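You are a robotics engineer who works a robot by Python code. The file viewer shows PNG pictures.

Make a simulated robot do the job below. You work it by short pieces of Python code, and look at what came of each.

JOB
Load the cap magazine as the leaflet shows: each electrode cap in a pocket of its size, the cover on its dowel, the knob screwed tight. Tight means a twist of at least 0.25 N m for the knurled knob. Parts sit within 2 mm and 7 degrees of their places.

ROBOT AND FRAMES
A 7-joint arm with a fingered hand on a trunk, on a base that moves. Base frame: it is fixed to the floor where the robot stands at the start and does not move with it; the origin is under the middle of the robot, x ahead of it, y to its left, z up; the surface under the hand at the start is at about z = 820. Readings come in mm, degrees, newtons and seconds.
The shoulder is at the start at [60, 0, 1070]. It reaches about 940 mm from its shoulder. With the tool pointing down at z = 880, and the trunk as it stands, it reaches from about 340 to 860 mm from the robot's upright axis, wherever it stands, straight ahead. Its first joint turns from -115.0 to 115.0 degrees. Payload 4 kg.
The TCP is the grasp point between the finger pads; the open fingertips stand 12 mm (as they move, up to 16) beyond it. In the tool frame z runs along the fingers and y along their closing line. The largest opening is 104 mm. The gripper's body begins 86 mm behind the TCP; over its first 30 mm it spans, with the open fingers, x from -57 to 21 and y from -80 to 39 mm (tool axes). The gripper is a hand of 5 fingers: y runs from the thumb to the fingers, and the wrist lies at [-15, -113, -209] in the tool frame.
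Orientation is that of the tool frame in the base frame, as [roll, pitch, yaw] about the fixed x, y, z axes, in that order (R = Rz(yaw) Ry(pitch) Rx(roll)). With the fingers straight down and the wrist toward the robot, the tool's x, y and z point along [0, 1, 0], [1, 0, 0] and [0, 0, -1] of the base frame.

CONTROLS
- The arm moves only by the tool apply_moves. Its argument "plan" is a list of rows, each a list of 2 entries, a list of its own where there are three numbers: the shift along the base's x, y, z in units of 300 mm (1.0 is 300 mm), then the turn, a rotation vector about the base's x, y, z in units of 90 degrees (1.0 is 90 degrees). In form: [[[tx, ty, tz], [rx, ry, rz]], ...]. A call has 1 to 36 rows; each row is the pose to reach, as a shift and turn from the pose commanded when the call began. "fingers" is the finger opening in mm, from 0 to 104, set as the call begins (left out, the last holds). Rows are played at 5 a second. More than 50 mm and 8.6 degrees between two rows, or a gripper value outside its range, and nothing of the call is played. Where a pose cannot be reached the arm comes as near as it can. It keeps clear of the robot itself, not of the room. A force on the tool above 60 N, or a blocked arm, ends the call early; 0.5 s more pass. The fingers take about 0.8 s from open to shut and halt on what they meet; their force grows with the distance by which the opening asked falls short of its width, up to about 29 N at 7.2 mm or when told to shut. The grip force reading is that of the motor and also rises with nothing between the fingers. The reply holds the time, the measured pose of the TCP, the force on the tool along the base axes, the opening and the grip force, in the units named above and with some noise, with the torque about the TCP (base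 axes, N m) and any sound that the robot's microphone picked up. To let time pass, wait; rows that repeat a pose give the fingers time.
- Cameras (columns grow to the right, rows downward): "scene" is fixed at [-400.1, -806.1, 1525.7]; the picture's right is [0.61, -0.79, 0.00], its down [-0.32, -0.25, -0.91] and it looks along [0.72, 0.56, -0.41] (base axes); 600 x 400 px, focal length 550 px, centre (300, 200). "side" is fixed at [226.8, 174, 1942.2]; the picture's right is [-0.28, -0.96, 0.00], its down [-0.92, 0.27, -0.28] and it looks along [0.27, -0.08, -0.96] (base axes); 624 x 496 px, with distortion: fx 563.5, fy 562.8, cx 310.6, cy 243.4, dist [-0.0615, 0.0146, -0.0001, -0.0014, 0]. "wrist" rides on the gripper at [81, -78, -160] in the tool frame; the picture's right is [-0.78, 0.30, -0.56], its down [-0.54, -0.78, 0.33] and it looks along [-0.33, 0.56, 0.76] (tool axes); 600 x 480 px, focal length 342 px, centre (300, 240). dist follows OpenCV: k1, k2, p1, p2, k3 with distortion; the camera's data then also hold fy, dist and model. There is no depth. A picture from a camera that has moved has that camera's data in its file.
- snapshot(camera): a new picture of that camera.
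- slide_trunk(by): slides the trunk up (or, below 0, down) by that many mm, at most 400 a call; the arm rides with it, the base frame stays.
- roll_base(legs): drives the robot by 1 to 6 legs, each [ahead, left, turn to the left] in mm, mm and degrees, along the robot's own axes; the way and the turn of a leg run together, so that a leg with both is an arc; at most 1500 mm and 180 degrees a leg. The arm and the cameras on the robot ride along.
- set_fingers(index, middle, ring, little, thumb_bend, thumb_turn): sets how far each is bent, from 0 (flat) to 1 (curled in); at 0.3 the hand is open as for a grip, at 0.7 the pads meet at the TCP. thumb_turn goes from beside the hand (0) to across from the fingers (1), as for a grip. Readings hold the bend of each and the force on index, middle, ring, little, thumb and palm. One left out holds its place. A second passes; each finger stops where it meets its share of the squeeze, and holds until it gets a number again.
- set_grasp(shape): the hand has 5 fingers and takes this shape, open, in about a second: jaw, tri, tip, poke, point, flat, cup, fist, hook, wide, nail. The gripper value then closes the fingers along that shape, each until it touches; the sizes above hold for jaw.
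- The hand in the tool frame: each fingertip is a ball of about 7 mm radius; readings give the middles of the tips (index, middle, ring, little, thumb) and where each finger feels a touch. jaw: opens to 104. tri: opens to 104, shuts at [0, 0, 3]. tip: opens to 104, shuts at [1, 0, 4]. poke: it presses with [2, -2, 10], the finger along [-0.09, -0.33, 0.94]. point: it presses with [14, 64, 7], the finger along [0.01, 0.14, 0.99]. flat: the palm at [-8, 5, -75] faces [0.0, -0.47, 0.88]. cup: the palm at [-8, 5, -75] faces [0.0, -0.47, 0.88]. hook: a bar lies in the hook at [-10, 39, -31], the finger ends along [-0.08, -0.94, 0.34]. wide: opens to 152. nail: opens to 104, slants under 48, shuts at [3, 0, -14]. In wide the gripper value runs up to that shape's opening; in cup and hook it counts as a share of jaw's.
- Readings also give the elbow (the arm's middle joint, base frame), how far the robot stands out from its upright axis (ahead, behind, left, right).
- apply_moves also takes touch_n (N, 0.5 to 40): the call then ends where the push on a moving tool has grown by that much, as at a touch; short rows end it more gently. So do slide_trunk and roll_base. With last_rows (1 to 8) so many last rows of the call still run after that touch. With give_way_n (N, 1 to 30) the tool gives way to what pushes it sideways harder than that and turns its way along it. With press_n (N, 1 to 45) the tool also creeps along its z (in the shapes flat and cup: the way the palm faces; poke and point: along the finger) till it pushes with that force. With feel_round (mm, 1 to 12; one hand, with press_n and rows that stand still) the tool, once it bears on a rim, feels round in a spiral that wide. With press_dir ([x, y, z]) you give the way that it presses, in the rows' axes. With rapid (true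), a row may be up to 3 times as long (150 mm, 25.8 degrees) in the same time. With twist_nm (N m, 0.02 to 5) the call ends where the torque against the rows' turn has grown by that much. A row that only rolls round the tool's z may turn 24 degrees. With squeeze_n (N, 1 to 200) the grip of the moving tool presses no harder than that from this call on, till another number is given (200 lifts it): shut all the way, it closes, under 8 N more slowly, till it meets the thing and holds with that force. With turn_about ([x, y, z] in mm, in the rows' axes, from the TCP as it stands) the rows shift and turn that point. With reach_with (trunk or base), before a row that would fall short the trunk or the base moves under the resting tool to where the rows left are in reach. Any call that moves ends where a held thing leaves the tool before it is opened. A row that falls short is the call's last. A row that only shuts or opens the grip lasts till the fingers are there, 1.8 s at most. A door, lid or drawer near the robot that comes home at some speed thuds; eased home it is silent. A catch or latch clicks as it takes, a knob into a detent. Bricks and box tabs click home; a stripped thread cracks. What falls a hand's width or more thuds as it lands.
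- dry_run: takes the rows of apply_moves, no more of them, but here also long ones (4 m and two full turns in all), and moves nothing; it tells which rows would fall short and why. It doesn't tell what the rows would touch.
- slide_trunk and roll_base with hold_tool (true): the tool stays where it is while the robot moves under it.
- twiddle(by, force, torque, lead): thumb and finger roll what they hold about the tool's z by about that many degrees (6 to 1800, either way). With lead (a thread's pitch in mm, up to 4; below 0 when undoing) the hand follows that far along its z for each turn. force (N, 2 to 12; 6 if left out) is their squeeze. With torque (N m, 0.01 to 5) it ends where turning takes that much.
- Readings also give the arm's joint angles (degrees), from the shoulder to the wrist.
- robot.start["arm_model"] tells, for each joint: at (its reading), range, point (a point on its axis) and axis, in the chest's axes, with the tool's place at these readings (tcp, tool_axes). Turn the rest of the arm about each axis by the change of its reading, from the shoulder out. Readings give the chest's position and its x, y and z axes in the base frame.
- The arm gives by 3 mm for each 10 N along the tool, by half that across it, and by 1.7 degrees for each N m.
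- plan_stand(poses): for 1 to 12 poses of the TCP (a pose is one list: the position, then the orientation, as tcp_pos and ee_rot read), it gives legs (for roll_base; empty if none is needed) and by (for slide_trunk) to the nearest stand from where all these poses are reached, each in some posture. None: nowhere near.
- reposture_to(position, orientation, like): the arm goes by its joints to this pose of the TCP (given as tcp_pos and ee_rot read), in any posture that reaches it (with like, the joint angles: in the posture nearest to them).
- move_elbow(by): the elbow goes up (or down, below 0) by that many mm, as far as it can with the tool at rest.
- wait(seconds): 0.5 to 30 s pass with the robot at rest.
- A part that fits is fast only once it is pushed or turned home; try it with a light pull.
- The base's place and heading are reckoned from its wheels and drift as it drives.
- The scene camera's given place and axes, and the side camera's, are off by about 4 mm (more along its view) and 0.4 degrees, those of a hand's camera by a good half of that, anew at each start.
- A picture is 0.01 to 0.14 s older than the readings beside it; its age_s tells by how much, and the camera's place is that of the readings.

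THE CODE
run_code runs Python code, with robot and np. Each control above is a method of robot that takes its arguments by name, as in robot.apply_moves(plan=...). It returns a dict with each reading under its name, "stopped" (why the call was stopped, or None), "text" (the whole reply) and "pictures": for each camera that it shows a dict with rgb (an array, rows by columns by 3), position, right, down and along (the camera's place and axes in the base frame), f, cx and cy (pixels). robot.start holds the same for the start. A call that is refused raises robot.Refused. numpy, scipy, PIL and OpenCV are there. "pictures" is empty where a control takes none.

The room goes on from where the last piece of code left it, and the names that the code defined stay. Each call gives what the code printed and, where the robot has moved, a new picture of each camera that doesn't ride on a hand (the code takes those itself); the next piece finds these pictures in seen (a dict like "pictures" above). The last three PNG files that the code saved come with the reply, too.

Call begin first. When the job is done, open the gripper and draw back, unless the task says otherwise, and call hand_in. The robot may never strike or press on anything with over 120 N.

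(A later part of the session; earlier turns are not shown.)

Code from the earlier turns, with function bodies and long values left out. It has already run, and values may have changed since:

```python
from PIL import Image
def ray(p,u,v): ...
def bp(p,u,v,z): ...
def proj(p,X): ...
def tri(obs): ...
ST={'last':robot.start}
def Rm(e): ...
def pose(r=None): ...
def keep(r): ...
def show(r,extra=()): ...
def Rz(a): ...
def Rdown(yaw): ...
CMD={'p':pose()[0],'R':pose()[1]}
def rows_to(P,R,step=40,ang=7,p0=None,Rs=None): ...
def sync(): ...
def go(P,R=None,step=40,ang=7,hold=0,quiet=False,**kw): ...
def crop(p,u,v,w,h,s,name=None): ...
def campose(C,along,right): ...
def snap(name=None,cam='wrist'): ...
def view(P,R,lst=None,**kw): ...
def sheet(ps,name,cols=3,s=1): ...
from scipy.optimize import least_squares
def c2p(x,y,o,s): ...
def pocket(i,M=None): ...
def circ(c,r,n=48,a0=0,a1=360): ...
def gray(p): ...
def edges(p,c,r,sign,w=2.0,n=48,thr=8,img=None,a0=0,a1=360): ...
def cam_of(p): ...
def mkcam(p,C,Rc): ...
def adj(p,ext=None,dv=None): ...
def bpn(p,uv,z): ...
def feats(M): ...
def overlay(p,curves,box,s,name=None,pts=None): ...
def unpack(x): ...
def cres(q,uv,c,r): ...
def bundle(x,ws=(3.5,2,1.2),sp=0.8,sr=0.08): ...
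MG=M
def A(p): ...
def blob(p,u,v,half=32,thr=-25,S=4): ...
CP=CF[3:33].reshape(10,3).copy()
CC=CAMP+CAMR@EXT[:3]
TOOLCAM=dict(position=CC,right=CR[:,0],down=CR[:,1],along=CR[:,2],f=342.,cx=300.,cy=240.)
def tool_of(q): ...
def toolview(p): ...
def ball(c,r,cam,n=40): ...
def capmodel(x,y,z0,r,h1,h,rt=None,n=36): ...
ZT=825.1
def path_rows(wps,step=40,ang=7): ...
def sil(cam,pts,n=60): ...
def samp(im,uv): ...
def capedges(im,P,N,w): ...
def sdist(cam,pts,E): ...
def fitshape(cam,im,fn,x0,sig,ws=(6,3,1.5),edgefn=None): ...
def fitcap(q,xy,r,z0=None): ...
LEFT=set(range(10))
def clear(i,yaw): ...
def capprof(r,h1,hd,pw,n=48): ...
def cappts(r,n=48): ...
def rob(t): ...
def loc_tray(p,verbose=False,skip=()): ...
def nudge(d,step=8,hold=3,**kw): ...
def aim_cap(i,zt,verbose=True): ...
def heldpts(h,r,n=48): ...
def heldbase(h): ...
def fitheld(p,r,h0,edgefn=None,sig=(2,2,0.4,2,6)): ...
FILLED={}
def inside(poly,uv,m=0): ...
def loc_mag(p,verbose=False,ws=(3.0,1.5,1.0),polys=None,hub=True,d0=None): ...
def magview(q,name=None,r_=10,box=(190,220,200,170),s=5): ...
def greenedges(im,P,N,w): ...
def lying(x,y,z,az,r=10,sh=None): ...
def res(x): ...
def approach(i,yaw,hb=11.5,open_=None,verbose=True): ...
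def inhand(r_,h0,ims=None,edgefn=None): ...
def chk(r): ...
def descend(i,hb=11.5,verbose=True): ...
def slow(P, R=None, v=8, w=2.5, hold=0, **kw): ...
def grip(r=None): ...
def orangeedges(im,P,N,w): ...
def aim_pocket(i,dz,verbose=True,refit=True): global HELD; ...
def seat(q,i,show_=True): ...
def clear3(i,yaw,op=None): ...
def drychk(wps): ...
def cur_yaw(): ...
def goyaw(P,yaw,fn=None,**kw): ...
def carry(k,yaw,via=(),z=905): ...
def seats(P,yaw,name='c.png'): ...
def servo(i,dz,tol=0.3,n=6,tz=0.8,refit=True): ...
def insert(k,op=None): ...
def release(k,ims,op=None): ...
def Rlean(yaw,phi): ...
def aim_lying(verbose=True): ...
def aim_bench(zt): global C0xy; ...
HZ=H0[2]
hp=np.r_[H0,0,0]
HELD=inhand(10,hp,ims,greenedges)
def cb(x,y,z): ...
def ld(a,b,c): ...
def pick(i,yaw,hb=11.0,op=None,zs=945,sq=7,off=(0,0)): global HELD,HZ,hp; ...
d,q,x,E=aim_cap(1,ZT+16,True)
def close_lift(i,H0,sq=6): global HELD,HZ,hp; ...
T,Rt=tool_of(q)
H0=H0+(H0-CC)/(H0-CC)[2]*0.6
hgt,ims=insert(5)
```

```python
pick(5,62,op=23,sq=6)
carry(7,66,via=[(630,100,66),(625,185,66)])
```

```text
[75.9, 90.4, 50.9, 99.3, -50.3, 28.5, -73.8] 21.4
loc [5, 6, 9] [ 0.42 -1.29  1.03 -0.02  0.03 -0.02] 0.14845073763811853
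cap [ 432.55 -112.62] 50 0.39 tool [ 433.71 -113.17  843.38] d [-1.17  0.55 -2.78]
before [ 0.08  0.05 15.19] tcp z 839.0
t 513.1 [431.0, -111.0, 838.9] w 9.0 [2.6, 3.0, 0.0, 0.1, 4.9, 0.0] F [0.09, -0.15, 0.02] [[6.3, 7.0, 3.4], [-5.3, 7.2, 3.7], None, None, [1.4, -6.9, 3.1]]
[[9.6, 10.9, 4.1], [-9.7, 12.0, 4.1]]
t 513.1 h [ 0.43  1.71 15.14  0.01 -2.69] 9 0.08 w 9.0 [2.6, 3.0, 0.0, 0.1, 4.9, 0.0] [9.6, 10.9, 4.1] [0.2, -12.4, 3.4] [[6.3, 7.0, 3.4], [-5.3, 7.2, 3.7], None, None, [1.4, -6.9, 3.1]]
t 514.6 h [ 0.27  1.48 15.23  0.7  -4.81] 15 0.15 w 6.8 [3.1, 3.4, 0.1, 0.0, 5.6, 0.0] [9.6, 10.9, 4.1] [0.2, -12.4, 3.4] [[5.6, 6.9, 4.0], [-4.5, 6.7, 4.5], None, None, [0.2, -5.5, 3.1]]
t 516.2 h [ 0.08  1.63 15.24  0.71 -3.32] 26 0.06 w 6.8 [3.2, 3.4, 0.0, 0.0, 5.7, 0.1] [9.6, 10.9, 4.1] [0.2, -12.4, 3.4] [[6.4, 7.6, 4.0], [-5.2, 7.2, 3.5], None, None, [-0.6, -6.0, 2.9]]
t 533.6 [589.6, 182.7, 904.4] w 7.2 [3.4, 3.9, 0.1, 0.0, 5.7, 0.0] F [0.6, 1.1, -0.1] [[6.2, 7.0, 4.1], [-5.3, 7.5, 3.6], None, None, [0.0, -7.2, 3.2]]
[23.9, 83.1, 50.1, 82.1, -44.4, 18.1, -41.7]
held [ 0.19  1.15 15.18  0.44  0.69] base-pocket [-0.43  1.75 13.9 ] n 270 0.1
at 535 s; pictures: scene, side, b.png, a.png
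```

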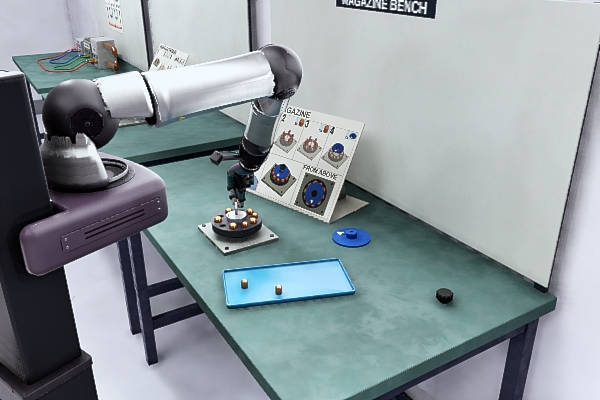

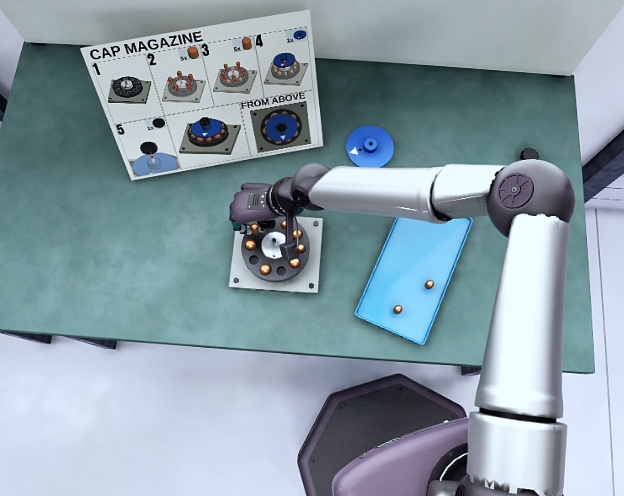

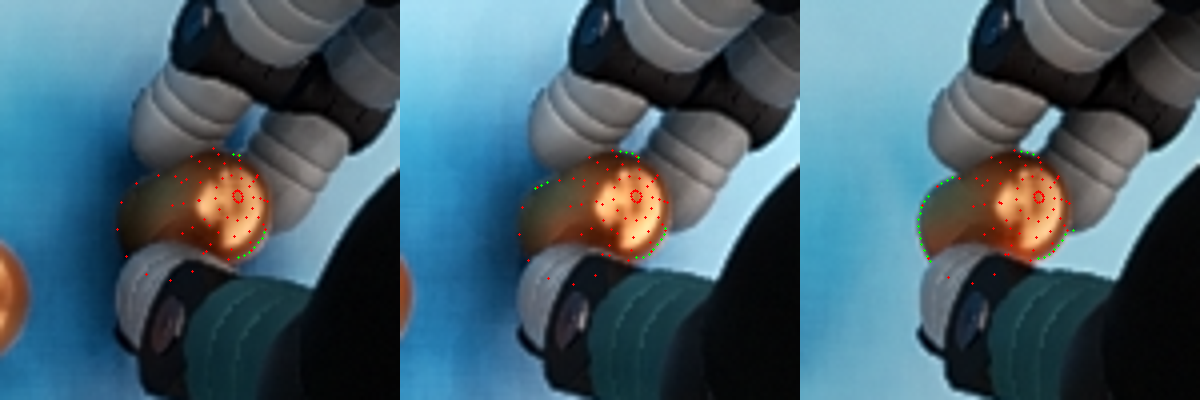

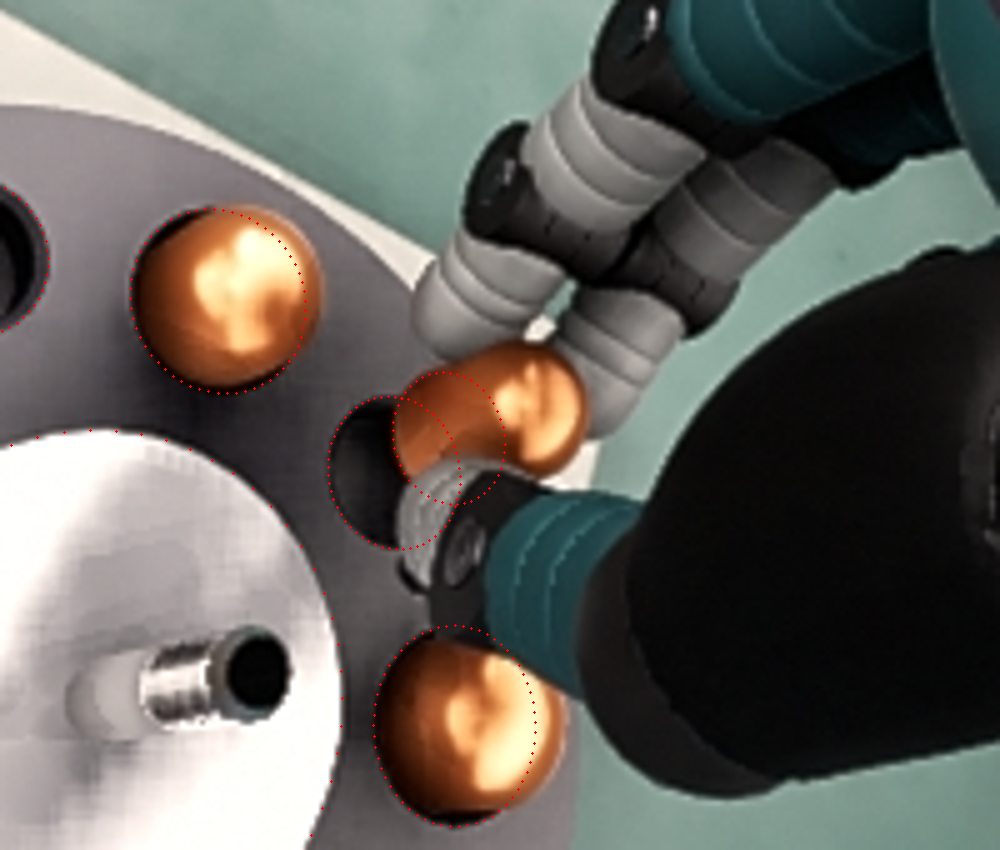

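```python
hgt,ims=insert(7)
if hgt<HZ-2.0: release(7,ims,op=17)
```

```text
held [ 0.16  1.18 15.19  0.74  1.25] base-pocket [-0.52  1.75 13.9 ] n 270 0.1
held [ 0.92  0.94 15.21 -1.06 -0.31] base-pocket [ 1.17 -0.34  6.5 ] n 268 0.11
held [ 0.99  0.89 15.2  -1.89 -0.87] base-pocket [ 0.03 -0.36  6.6 ] n 263 0.1
held [ 0.99  0.89 15.2  -1.89 -0.87] base-pocket [ 0.03 -0.36  6.6 ] n 263 0.11
held [ 0.99  0.89 15.2  -1.89 -0.87] base-pocket [-0.12 -0.21  1.77] n 260 0.1
time_s:540.7 | stopped:stopped in row 7: the force on the tool changed by as much as was asked; the commanded pose now lies on the row's line, as far along as the tool got | tcp_pos:[588.3, 180.0, 879.8] | ee_rot:[179.8, 0.1, 155.9] | contact_force:[-0.6, 0.5, 0.3] | torque:[0.0, 0.04, -0.04] | grip_width:4.9 | gripper_force:5.7 | finger forces:[4.0, 4.4, 0.1, 0.0, 5.8, 0.0]
t 540.7 [588.3, 180.0, 879.8] w 4.9 [4.0, 4.4, 0.1, 0.0, 5.8, 0.0] F [-0.6, 0.5, 0.3] [[5.4, 7.3, 4.1], [-3.8, 7.1, 4.1], None, None, [0.6, -7.7, 3.9]]
held [ 0.99  0.89 15.2  -1.89 -0.87] base-pocket [-0.06 -0.15 -1.94] n 261 0.11
tool above disc 13.250993972474362
at 541 s; pictures: scene, side, b.png
```

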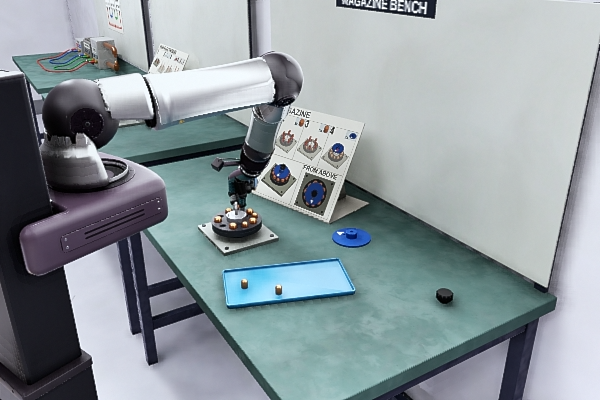

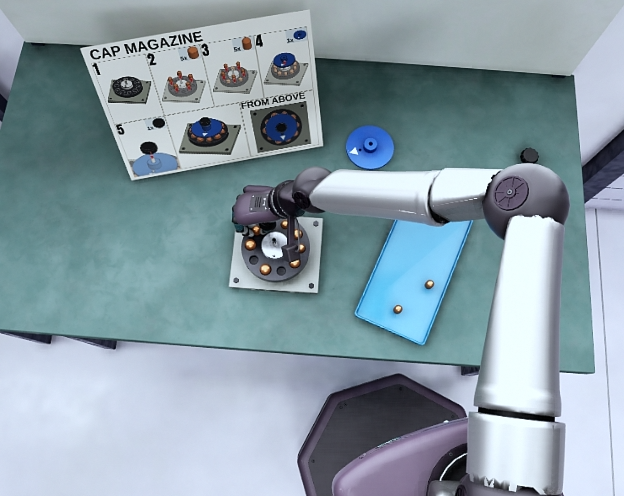

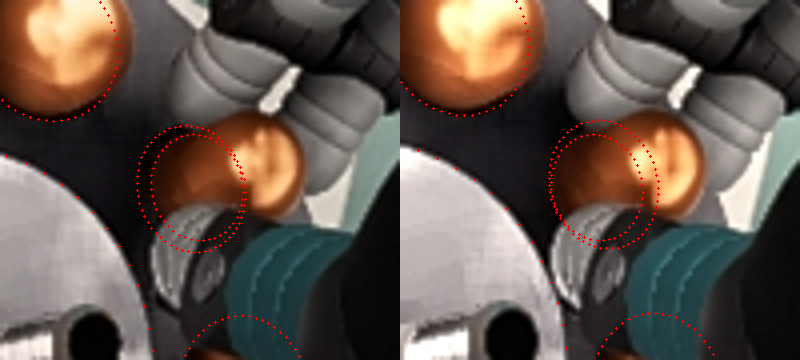

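```python
r=nudge([0,0,-0.6],step=0.5,hold=2); grip()
release(7,ims,op=17)
Image.open('b.png').save('c.png')
P=pocket(9)
drychk([(np.array([395,-122,945]),Rdown(80)),(np.array([395,-122,841]),Rdown(80)),(np.array([395,-122,905]),Rdown(80)),(np.array([560,20,935]),Rdown(110)),(P+[0,0,68],Rdown(138)),(P+[0,0,12],Rdown(138))])
```

```text
t 541.5 [588.3, 180.0, 879.8] w 4.9 [3.9, 4.2, 0.1, 0.0, 5.7, 0.1] F [-0.2, 0.27, -0.19] [[5.3, 7.0, 4.1], [-3.8, 7.4, 4.4], None, None, [0.7, -6.4, 3.9]]
t 543.3 [587.9, 180.4, 880.5] w 18.2 [0.1, 0.1, 0.1, 0.0, 0.0, 0.0] F [-0.04, 0.17, -0.1] None
seat 7 [ 0.08 -0.13 -9.21] 40 0.24
at 546 s; pictures: scene, side, b.png, c.png
```

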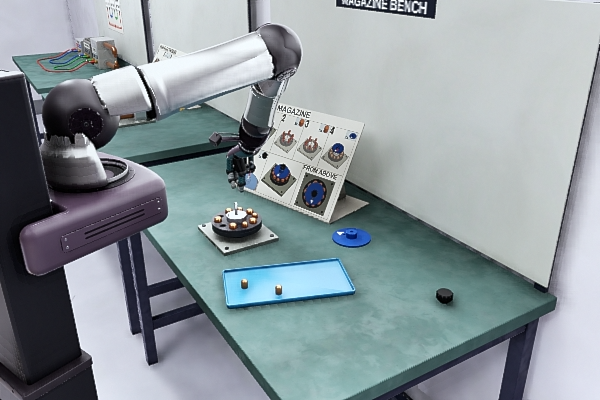

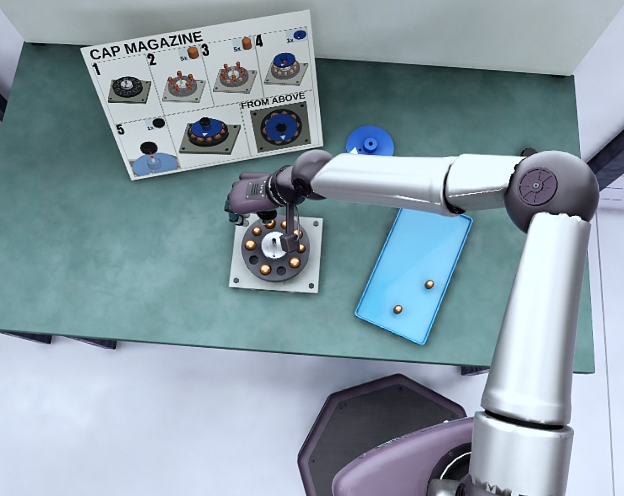

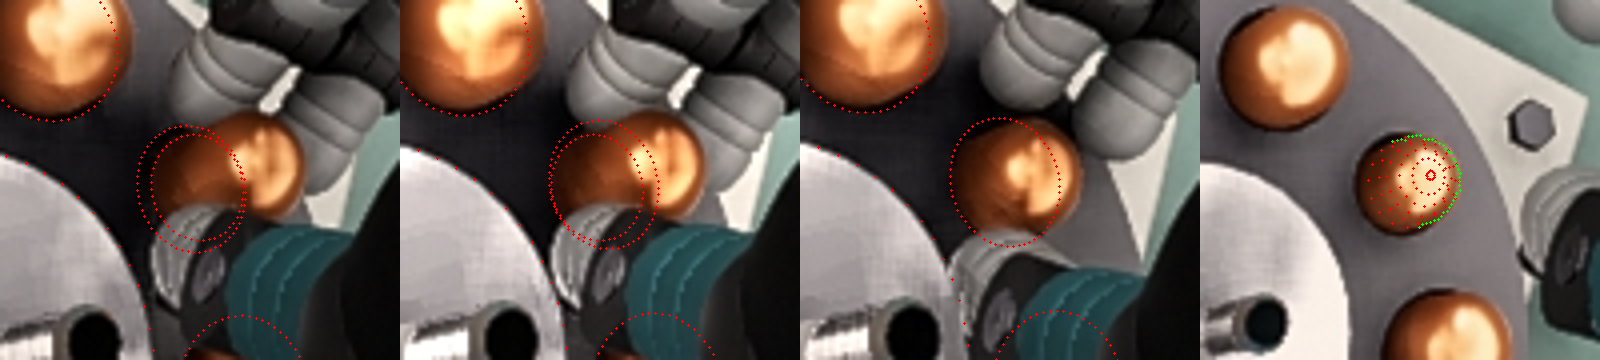

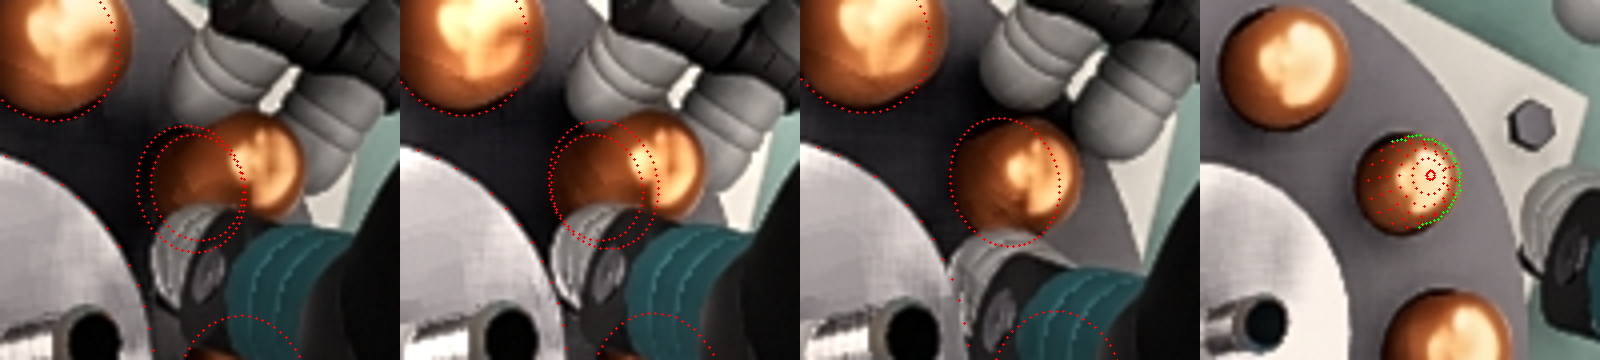

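```python
pick(6,80,hb=11.5,op=23,sq=6)
carry(9,138,via=[(450,110,115),(490,220,138)])
```

```text
[78.5, 89.8, 53.0, 98.6, -47.4, 43.0, -91.5] 23.3
loc [6, 9] [ 0.72 -0.35  0.99 -0.02 -0.01  0.02] 0.24368817986246447
cap [ 394.92 -122.53] 42 0.31 tool [ 394.55 -122.82  843.57] d [ 0.36  0.29 -2.47]
before [ 0.24  0.03 15.7 ] tcp z 840.9
t 557.2 [393.0, -121.5, 840.9] w 11.4 [2.4, 2.6, 0.0, 0.1, 4.7, 0.1] F [-0.08, 0.05, 0.01] [[5.1, 6.2, 2.6], [-5.0, 6.8, 3.5], None, None, [-0.7, -7.1, 1.4]]
[[9.1, 8.7, 2.9], [-8.3, 11.0, 4.4]]
t 557.2 h [-0.15 -0.16 15.72 -0.13 -7.43] 12 0.09 w 11.4 [2.4, 2.6, 0.0, 0.1, 4.7, 0.1] [9.1, 8.7, 2.9] [-0.4, -13.7, 2.1] [[5.1, 6.2, 2.6], [-5.0, 6.8, 3.5], None, None, [-0.7, -7.1, 1.4]]
t 558.5 h [-0.14  0.09 15.73 -0.76 -4.47] 13 0.1 w 11.4 [2.3, 2.8, 0.0, 0.1, 4.6, 0.0] [9.1, 8.7, 2.9] [-0.4, -13.7, 2.1] [[5.2, 6.0, 3.6], [-5.6, 6.6, 2.6], None, None, [-1.3, -8.5, 1.8]]
t 560.3 h [ 0.3  -0.06 15.78  0.61 -1.77] 27 0.08 w 11.4 [2.7, 2.4, 0.0, 0.0, 4.4, 0.1] [9.1, 8.7, 2.9] [1.7, -13.3, 2.2] [[4.6, 6.3, 3.3], [-4.9, 6.2, 2.6], None, None, [-1.0, -7.9, 2.8]]
t 576.2 [534.1, 202.5, 907.1] w 10.1 [2.6, 3.2, 0.0, 0.1, 4.8, 0.0] F [0.4, 0.2, -0.4] [[5.1, 5.8, 3.1], [-4.6, 7.6, 4.0], None, None, [-0.9, -6.8, 2.8]]
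[15.0, 95.2, 67.5, 59.9, -44.2, 74.5, -106.1]
held fit poor 49 0.3741658053688752
held [ 0.3  -0.06 15.78  0.61 -1.77] base-pocket [ 0.72 -0.27 15.03] n 256 0.11
at 578 s; pictures: scene, side, b.png, a.png
```

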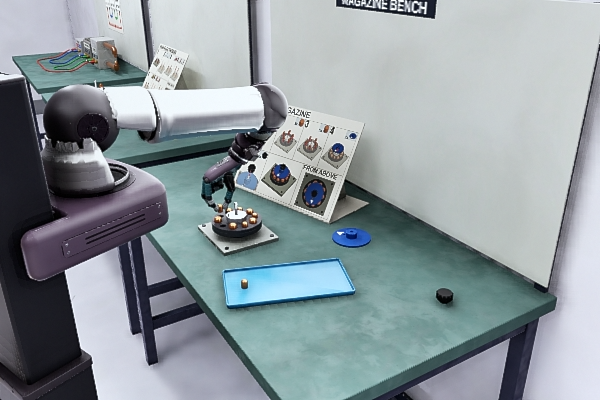

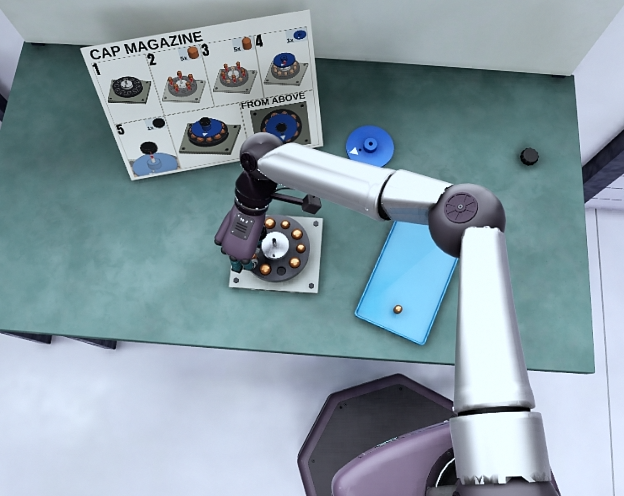

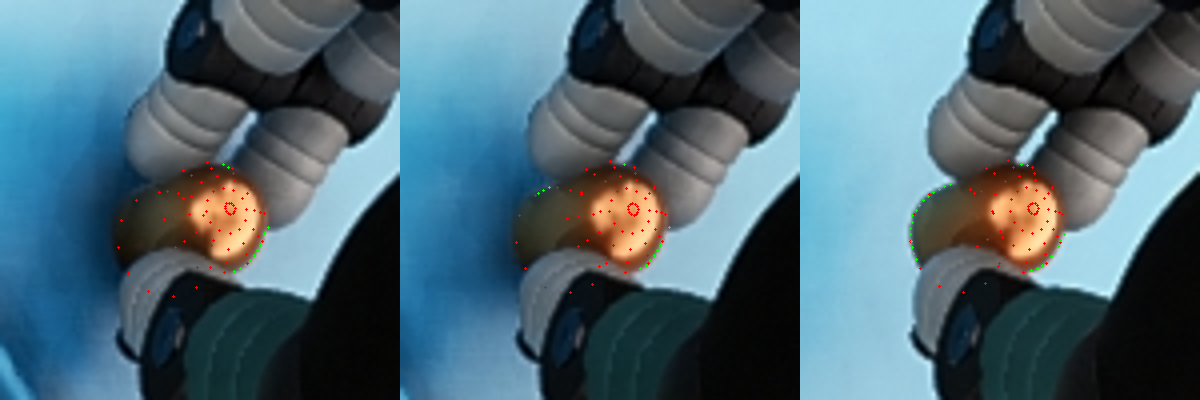

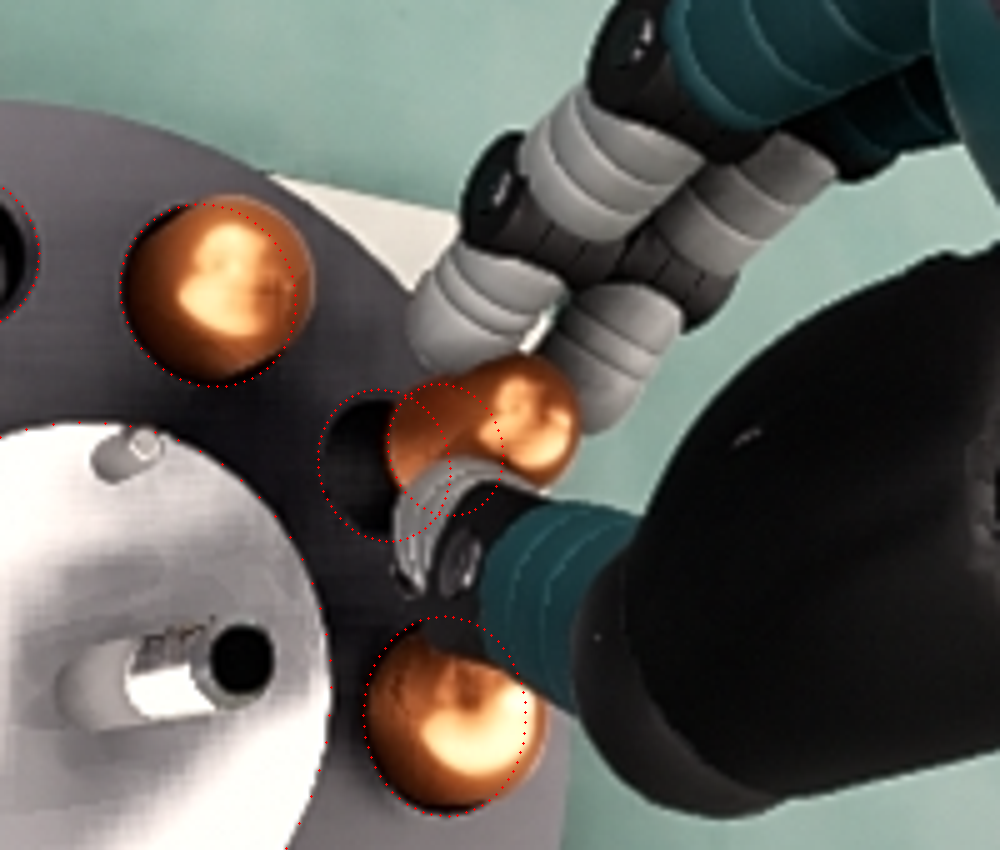

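```python
def aim_pocket(i,dz,verbose=True,refit=True):
    global HELD
    r_=10 if i%2==0 else 8
    p=snap(); q=loc_mag(p,False); T,Rt=tool_of(q)
    if refit:
        h,E,e=fitshape(TOOLCAM,p['rgb'],lambda h:heldpts(h,r_),np.r_[HELD[:2],HZ,HELD[3:]],np.array([1,1,0.1,1.5,1.5]),ws=(3,1.5),edgefn=orangeedges)
        q['E']=E
        if len(E)>25 and e<0.5: HELD=h
        else: print('held fit poor',len(E),e)
    B=T+Rt@heldbase(HELD)
    d=pocket(i)+[0,0,dz]-B
    if verbose: print('held',HELD,'base-pocket',B-pocket(i),'n',len(q['pts']),round(q['err'],2))
    return d,q
hgt,ims=insert(9)
if hgt<HZ-2.0:
    release(9,ims,op=17)
    r=goyaw([440,20,950],0,quiet=True,step=35,ang=6); print(r['joint angles'])
    P=pocket(1)
    for y0,y1,y2 in [(-80,-120,-150),(80,120,144)]:
        try: drychk([(np.array([365,-45,945]),Rdown(y0)),(np.array([365,-45,841]),Rdown(y0)),(np.array([365,-45,905]),Rdown(y0)),(np.array([430,100,905]),Rdown(y1)),(P+[0,0,38],Rdown(y2)),(P+[0,0,12],Rdown(y2)),(P+[0,0,80],Rdown(y2))]); print(y2,'ok')
        except RuntimeError: print(y2,'no')
```

```text
held [ 0.22 -0.29 15.72 -0.43  1.41] base-pocket [ 0.37 -0.7  15.1 ] n 256 0.1
held [ 0.04 -0.23 15.73 -1.52  1.69] base-pocket [0.78 0.2  5.8 ] n 254 0.12
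held [ 0.04 -0.2  15.73 -1.92  1.26] base-pocket [-0.34  0.54  5.94] n 249 0.1
held [ 0.04 -0.2  15.73 -1.92  1.26] base-pocket [-0.34  0.54  5.94] n 249 0.11
held [ 0.04 -0.2  15.73 -1.92  1.26] base-pocket [-0.39  0.04  1.94] n 244 0.09
t 583.8 [534.0, 203.4, 879.8] w 11.6 [4.1, 3.0, 0.0, 0.0, 5.3, 0.0] F [-0.03, 0.41, 1.1] [[4.8, 7.9, 5.9], [-6.1, 7.4, 4.1], None, None, [0.6, -8.2, 3.1]]
held [ 0.04 -0.2  15.73 -1.92  1.26] base-pocket [-0.38 -0.04 -3.85] n 244 0.12
tool above disc 11.871435348584214
t 585.9 [533.9, 203.2, 880.1] w 17.2 [3.4, 0.0, 0.0, 0.0, 0.1, 0.0] F [0.1, -0.05, 2.52] [[7.3, 13.9, 12.5], None, None, None, None]
seat 9 [-0.01  0.07 -7.55] 40 0.25
[11.8, 51.3, 12.8, 130.4, 8.8, -38.5, -15.5]
-150 ok
144 ok
at 596 s; pictures: scene, side, b.png
```

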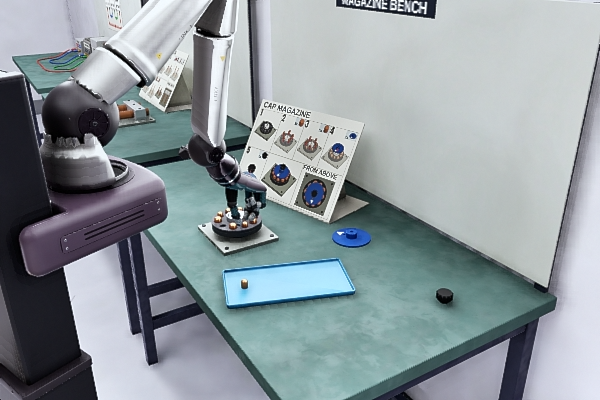

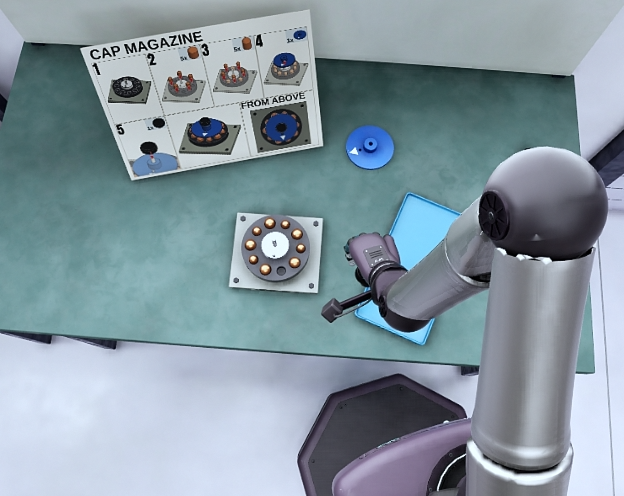

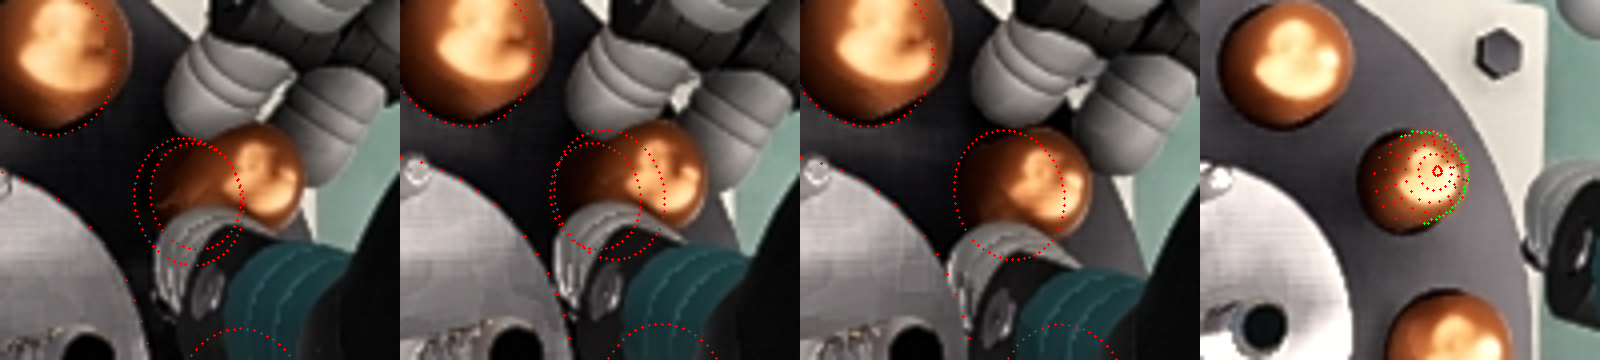

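```python
pick(9,80,hb=11.5,op=23,sq=6)
carry(1,144,via=[(430,100,125),(465,156,144)])
Image.fromarray(snap()['rgb']).save('w.png')
```

```text
[80.0, 94.8, 55.6, 110.9, -67.9, 38.9, -70.1] 23.5
loc [9] [-0.47 -0.59  1.03 -0.01  0.   -0.  ] 0.29824196877138354
cap [365.24 -44.99] 41 0.32 tool [365.45 -45.13 845.02] d [-0.21  0.15 -3.92]
before [-0.76  0.4  17.71] tcp z 841.2
t 609.5 [364.0, -44.1, 841.2] w 9.6 [2.7, 3.1, 0.0, 0.1, 4.7, 0.0] F [-0.15, 0.05, 0.23] [[5.2, 7.7, 4.8], [-5.6, 8.0, 3.6], None, None, [-1.5, -6.1, 3.2]]
[[8.1, 9.8, 4.1], [-9.0, 11.9, 3.6]]
t 609.5 h [-1.13  1.68 17.66  0.32 -7.33] 10 0.07 w 9.6 [2.7, 3.1, 0.0, 0.1, 4.7, 0.0] [8.1, 9.8, 4.1] [-0.5, -11.4, 2.8] [[5.2, 7.7, 4.8], [-5.6, 8.0, 3.6], None, None, [-1.5, -6.1, 3.2]]
t 611.0 h [-1.1   1.83 17.8   0.42 -3.62] 16 0.15 w 9.4 [2.8, 3.3, 0.0, 0.0, 4.9, 0.1] [8.1, 9.8, 4.1] [-0.5, -11.4, 2.8] [[4.9, 7.2, 4.1], [-5.4, 7.5, 3.2], None, None, [-1.0, -6.6, 2.9]]
t 612.7 h [-1.03  1.76 17.78  0.67 -1.75] 27 0.08 w 9.4 [2.7, 3.3, 0.1, 0.0, 4.9, 0.1] [8.1, 9.8, 4.1] [-0.5, -11.4, 2.8] [[5.1, 7.1, 4.5], [-5.3, 8.0, 3.3], None, None, [-1.2, -5.6, 3.2]]
t 624.9 [498.0, 157.0, 906.8] w 10.2 [2.6, 3.0, 0.1, 0.0, 4.2, 0.0] F [-0.5, -0.6, -1.0] [[3.6, 6.3, 3.6], [-5.3, 8.0, 3.2], None, None, [-1.6, -7.3, 2.6]]
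[24.9, 97.7, 73.8, 71.4, -54.8, 79.4, -105.3]
held [-1.53  1.23 17.7   2.01  2.49] base-pocket [ 1.13  2.24 13.2 ] n 139 0.12
at 626 s; pictures: scene, side, b.png, a.png, w.png
```

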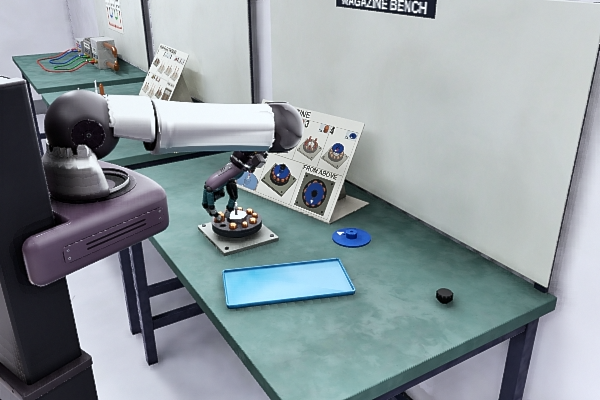

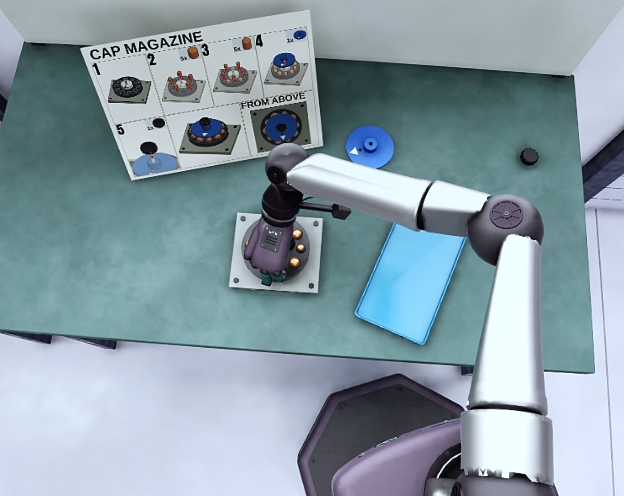

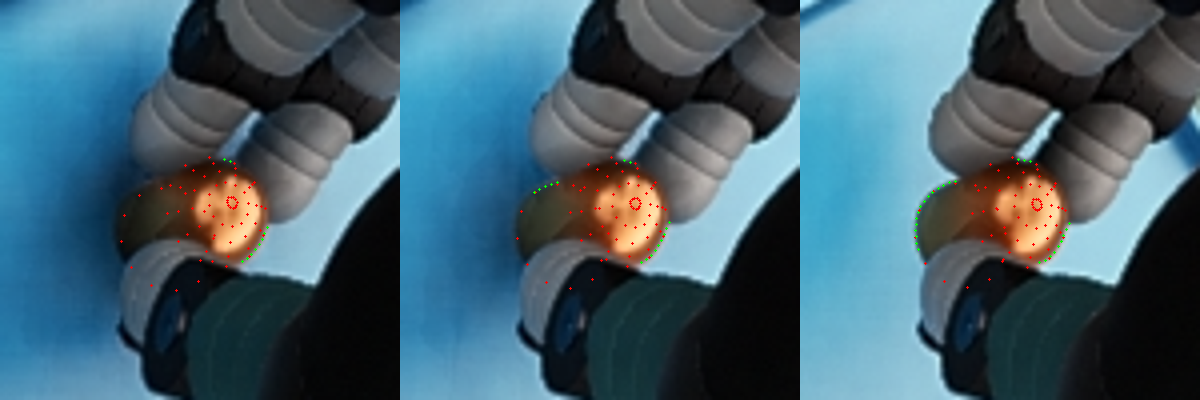

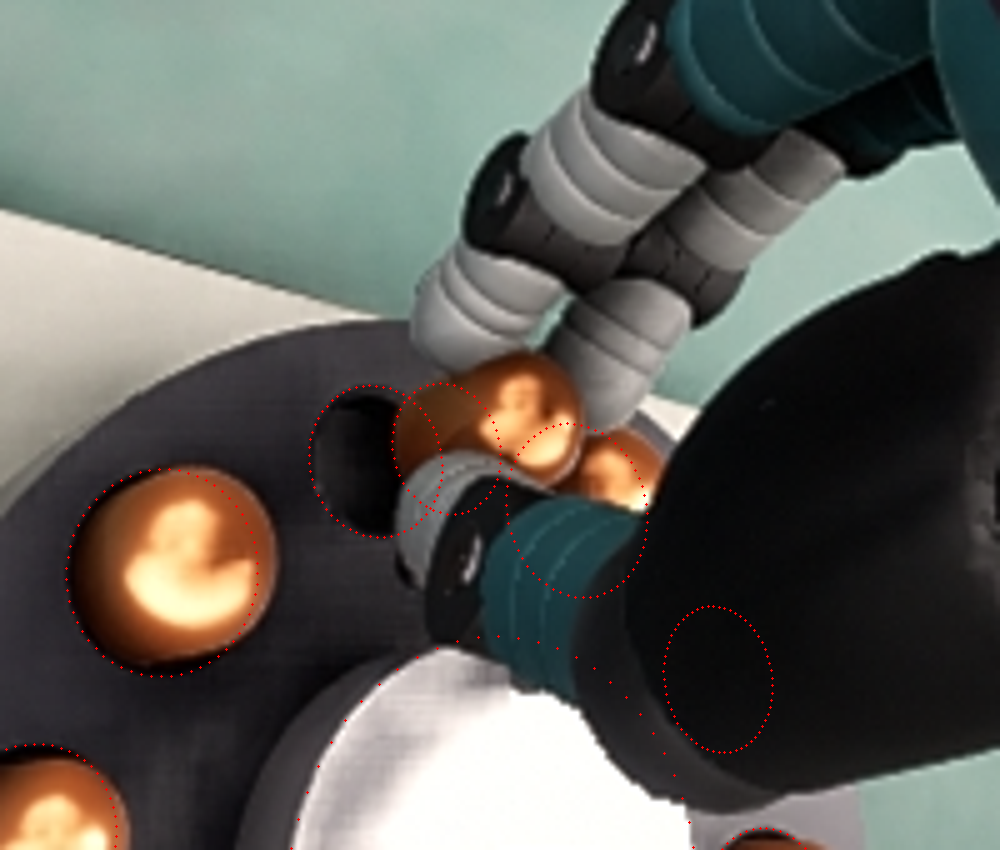

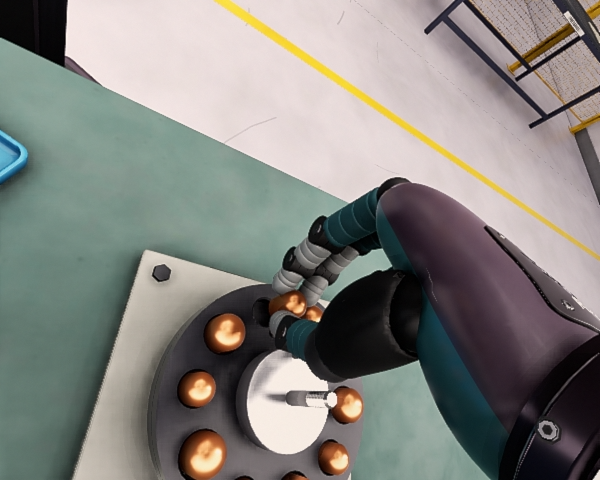

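```python
B=heldbase(HELD); sh=(B-CC)/(B-CC)[2]*(16.4-HZ); HELD[:3]+=sh; HZ=16.4; print(HELD)
hgt,ims=insert(1)
if hgt<HZ-2.5: release(1,ims,op=17)
```

```text
[-0.93  0.66 16.39  2.01  2.49]
held [-1.05  0.62 16.41  2.34  3.4 ] base-pocket [ 1.29  1.3  14.51] n 138 0.12
held [-0.85  0.57 16.43  1.37  2.69] base-pocket [-0.33 -0.64  5.  ] n 119 0.1
held [-0.85  0.57 16.43  1.37  2.69] base-pocket [-0.33 -0.64  5.  ] n 119 0.1
held [-0.85  0.57 16.43  1.37  2.69] base-pocket [-0.24 -0.35  1.5 ] n 119 0.11
t 631.7 [498.4, 154.4, 880.3] w 8.4 [2.0, 2.9, 0.0, 0.0, 5.6, 0.0] F [0.0, 0.02, 0.83] [[5.3, 6.0, 3.5], [-4.6, 7.5, 3.3], None, None, [0.9, -8.9, 5.2]]
held [-0.85  0.57 16.43  1.37  2.69] base-pocket [ 0.2  -0.8  -3.61] n 117 0.13
tool above disc 12.80397347773328
t 633.6 [498.3, 154.4, 880.2] w 16.2 [0.3, 0.0, 0.0, 0.0, 0.3, 0.0] F [-0.02, 0.06, 0.5] [[7.6, 16.7, 12.0], None, None, None, None]
seat 1 [-0.15 -0.01 -8.07] 40 0.24
at 637 s; pictures: scene, side, b.png
```

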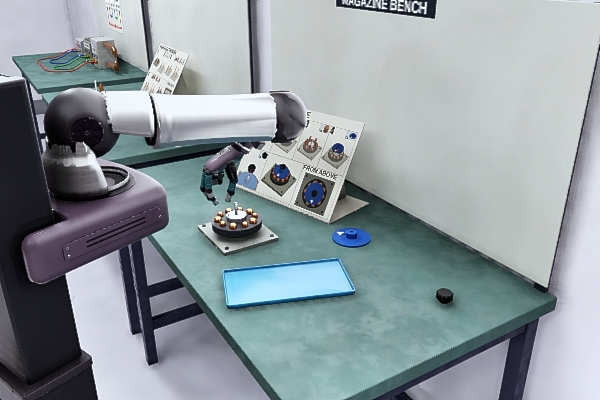

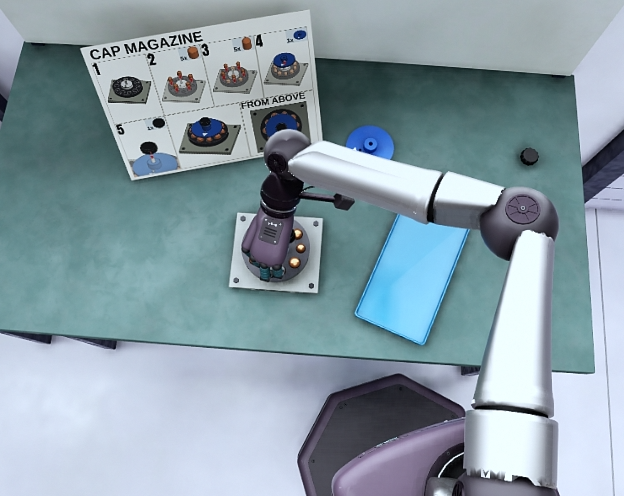

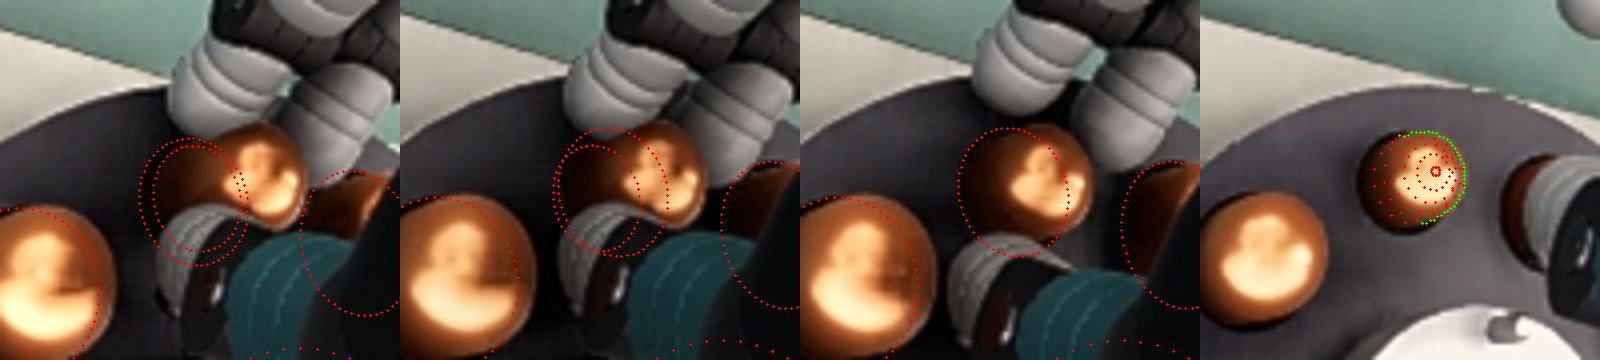

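```python
SV=[]
for yaw in (140,55,-30,-110):
    R=Rdown(yaw); P=np.array([MG['cx'],MG['cy'],0])+R@[-62,-48,0]; P[2]=945
    if CMD['p'][2]<960: go(CMD['p']*[1,1,0]+[0,0,965],quiet=True)
    goyaw(P+[0,0,20],yaw,quiet=True,step=35,ang=6); go(P,hold=3,quiet=True)
    SV.append(loc_mag(snap(),True))
def capfit_all():
    for i in range(10):
        r_=FILLED[i]; c=pocket(i); m=cappts(r_).copy(); m[:48,2]=12
        Es=[seat(q,i,False)[1] for q in SV]
        s=least_squares(lambda x:np.concatenate([rob(sdist(q,m+c+x,E)/0.4) for q,E in zip(SV,Es) if len(E)>8]),[0,0,-9.])
        print(i,r_,s.x,[len(E) for E in Es])
capfit_all()
ims=[]
for q in SV:
    u,v=proj(q,[MG['cx'],MG['cy'],872]); ims.append(overlay(q,[],(int(u)-110,int(v)-110,220,220),3))
sheet(ims,'a.png',2)
```

```text
locmag 281 [-0.21 -1.94 -0.13 -0.05 -0.08  0.01] 0.091
locmag 279 [-0.19  0.32  0.21 -0.06  0.03  0.12] 0.081
locmag 278 [ 0.54 -0.41 -0.54  0.02  0.03  0.04] 0.087
locmag 282 [ 0.01 -0.73  0.13  0.01 -0.01  0.02] 0.1
0 10 [-0.03  0.17 -8.53] [40, 39, 36, 40]
1 8 [-0.23  0.25 -8.72] [39, 40, 40, 41]
2 10 [-0.32  0.08 -8.54] [38, 36, 38, 35]
3 8 [ 0.32 -0.39 -8.62] [39, 38, 41, 40]
4 10 [-0.59  0.07 -8.54] [35, 40, 37, 40]
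5 8 [-0.26  0.18 -8.51] [40, 39, 40, 40]
6 10 [ 0.57  0.3  -8.45] [39, 39, 40, 38]
7 8 [-0.12 -0.3  -8.59] [39, 41, 40, 38]
8 10 [ 0.01 -0.25 -8.5 ] [39, 40, 39, 37]
9 8 [-0.    0.7  -8.62] [39, 39, 40, 39]
at 655 s; pictures: scene, side, a.png
```

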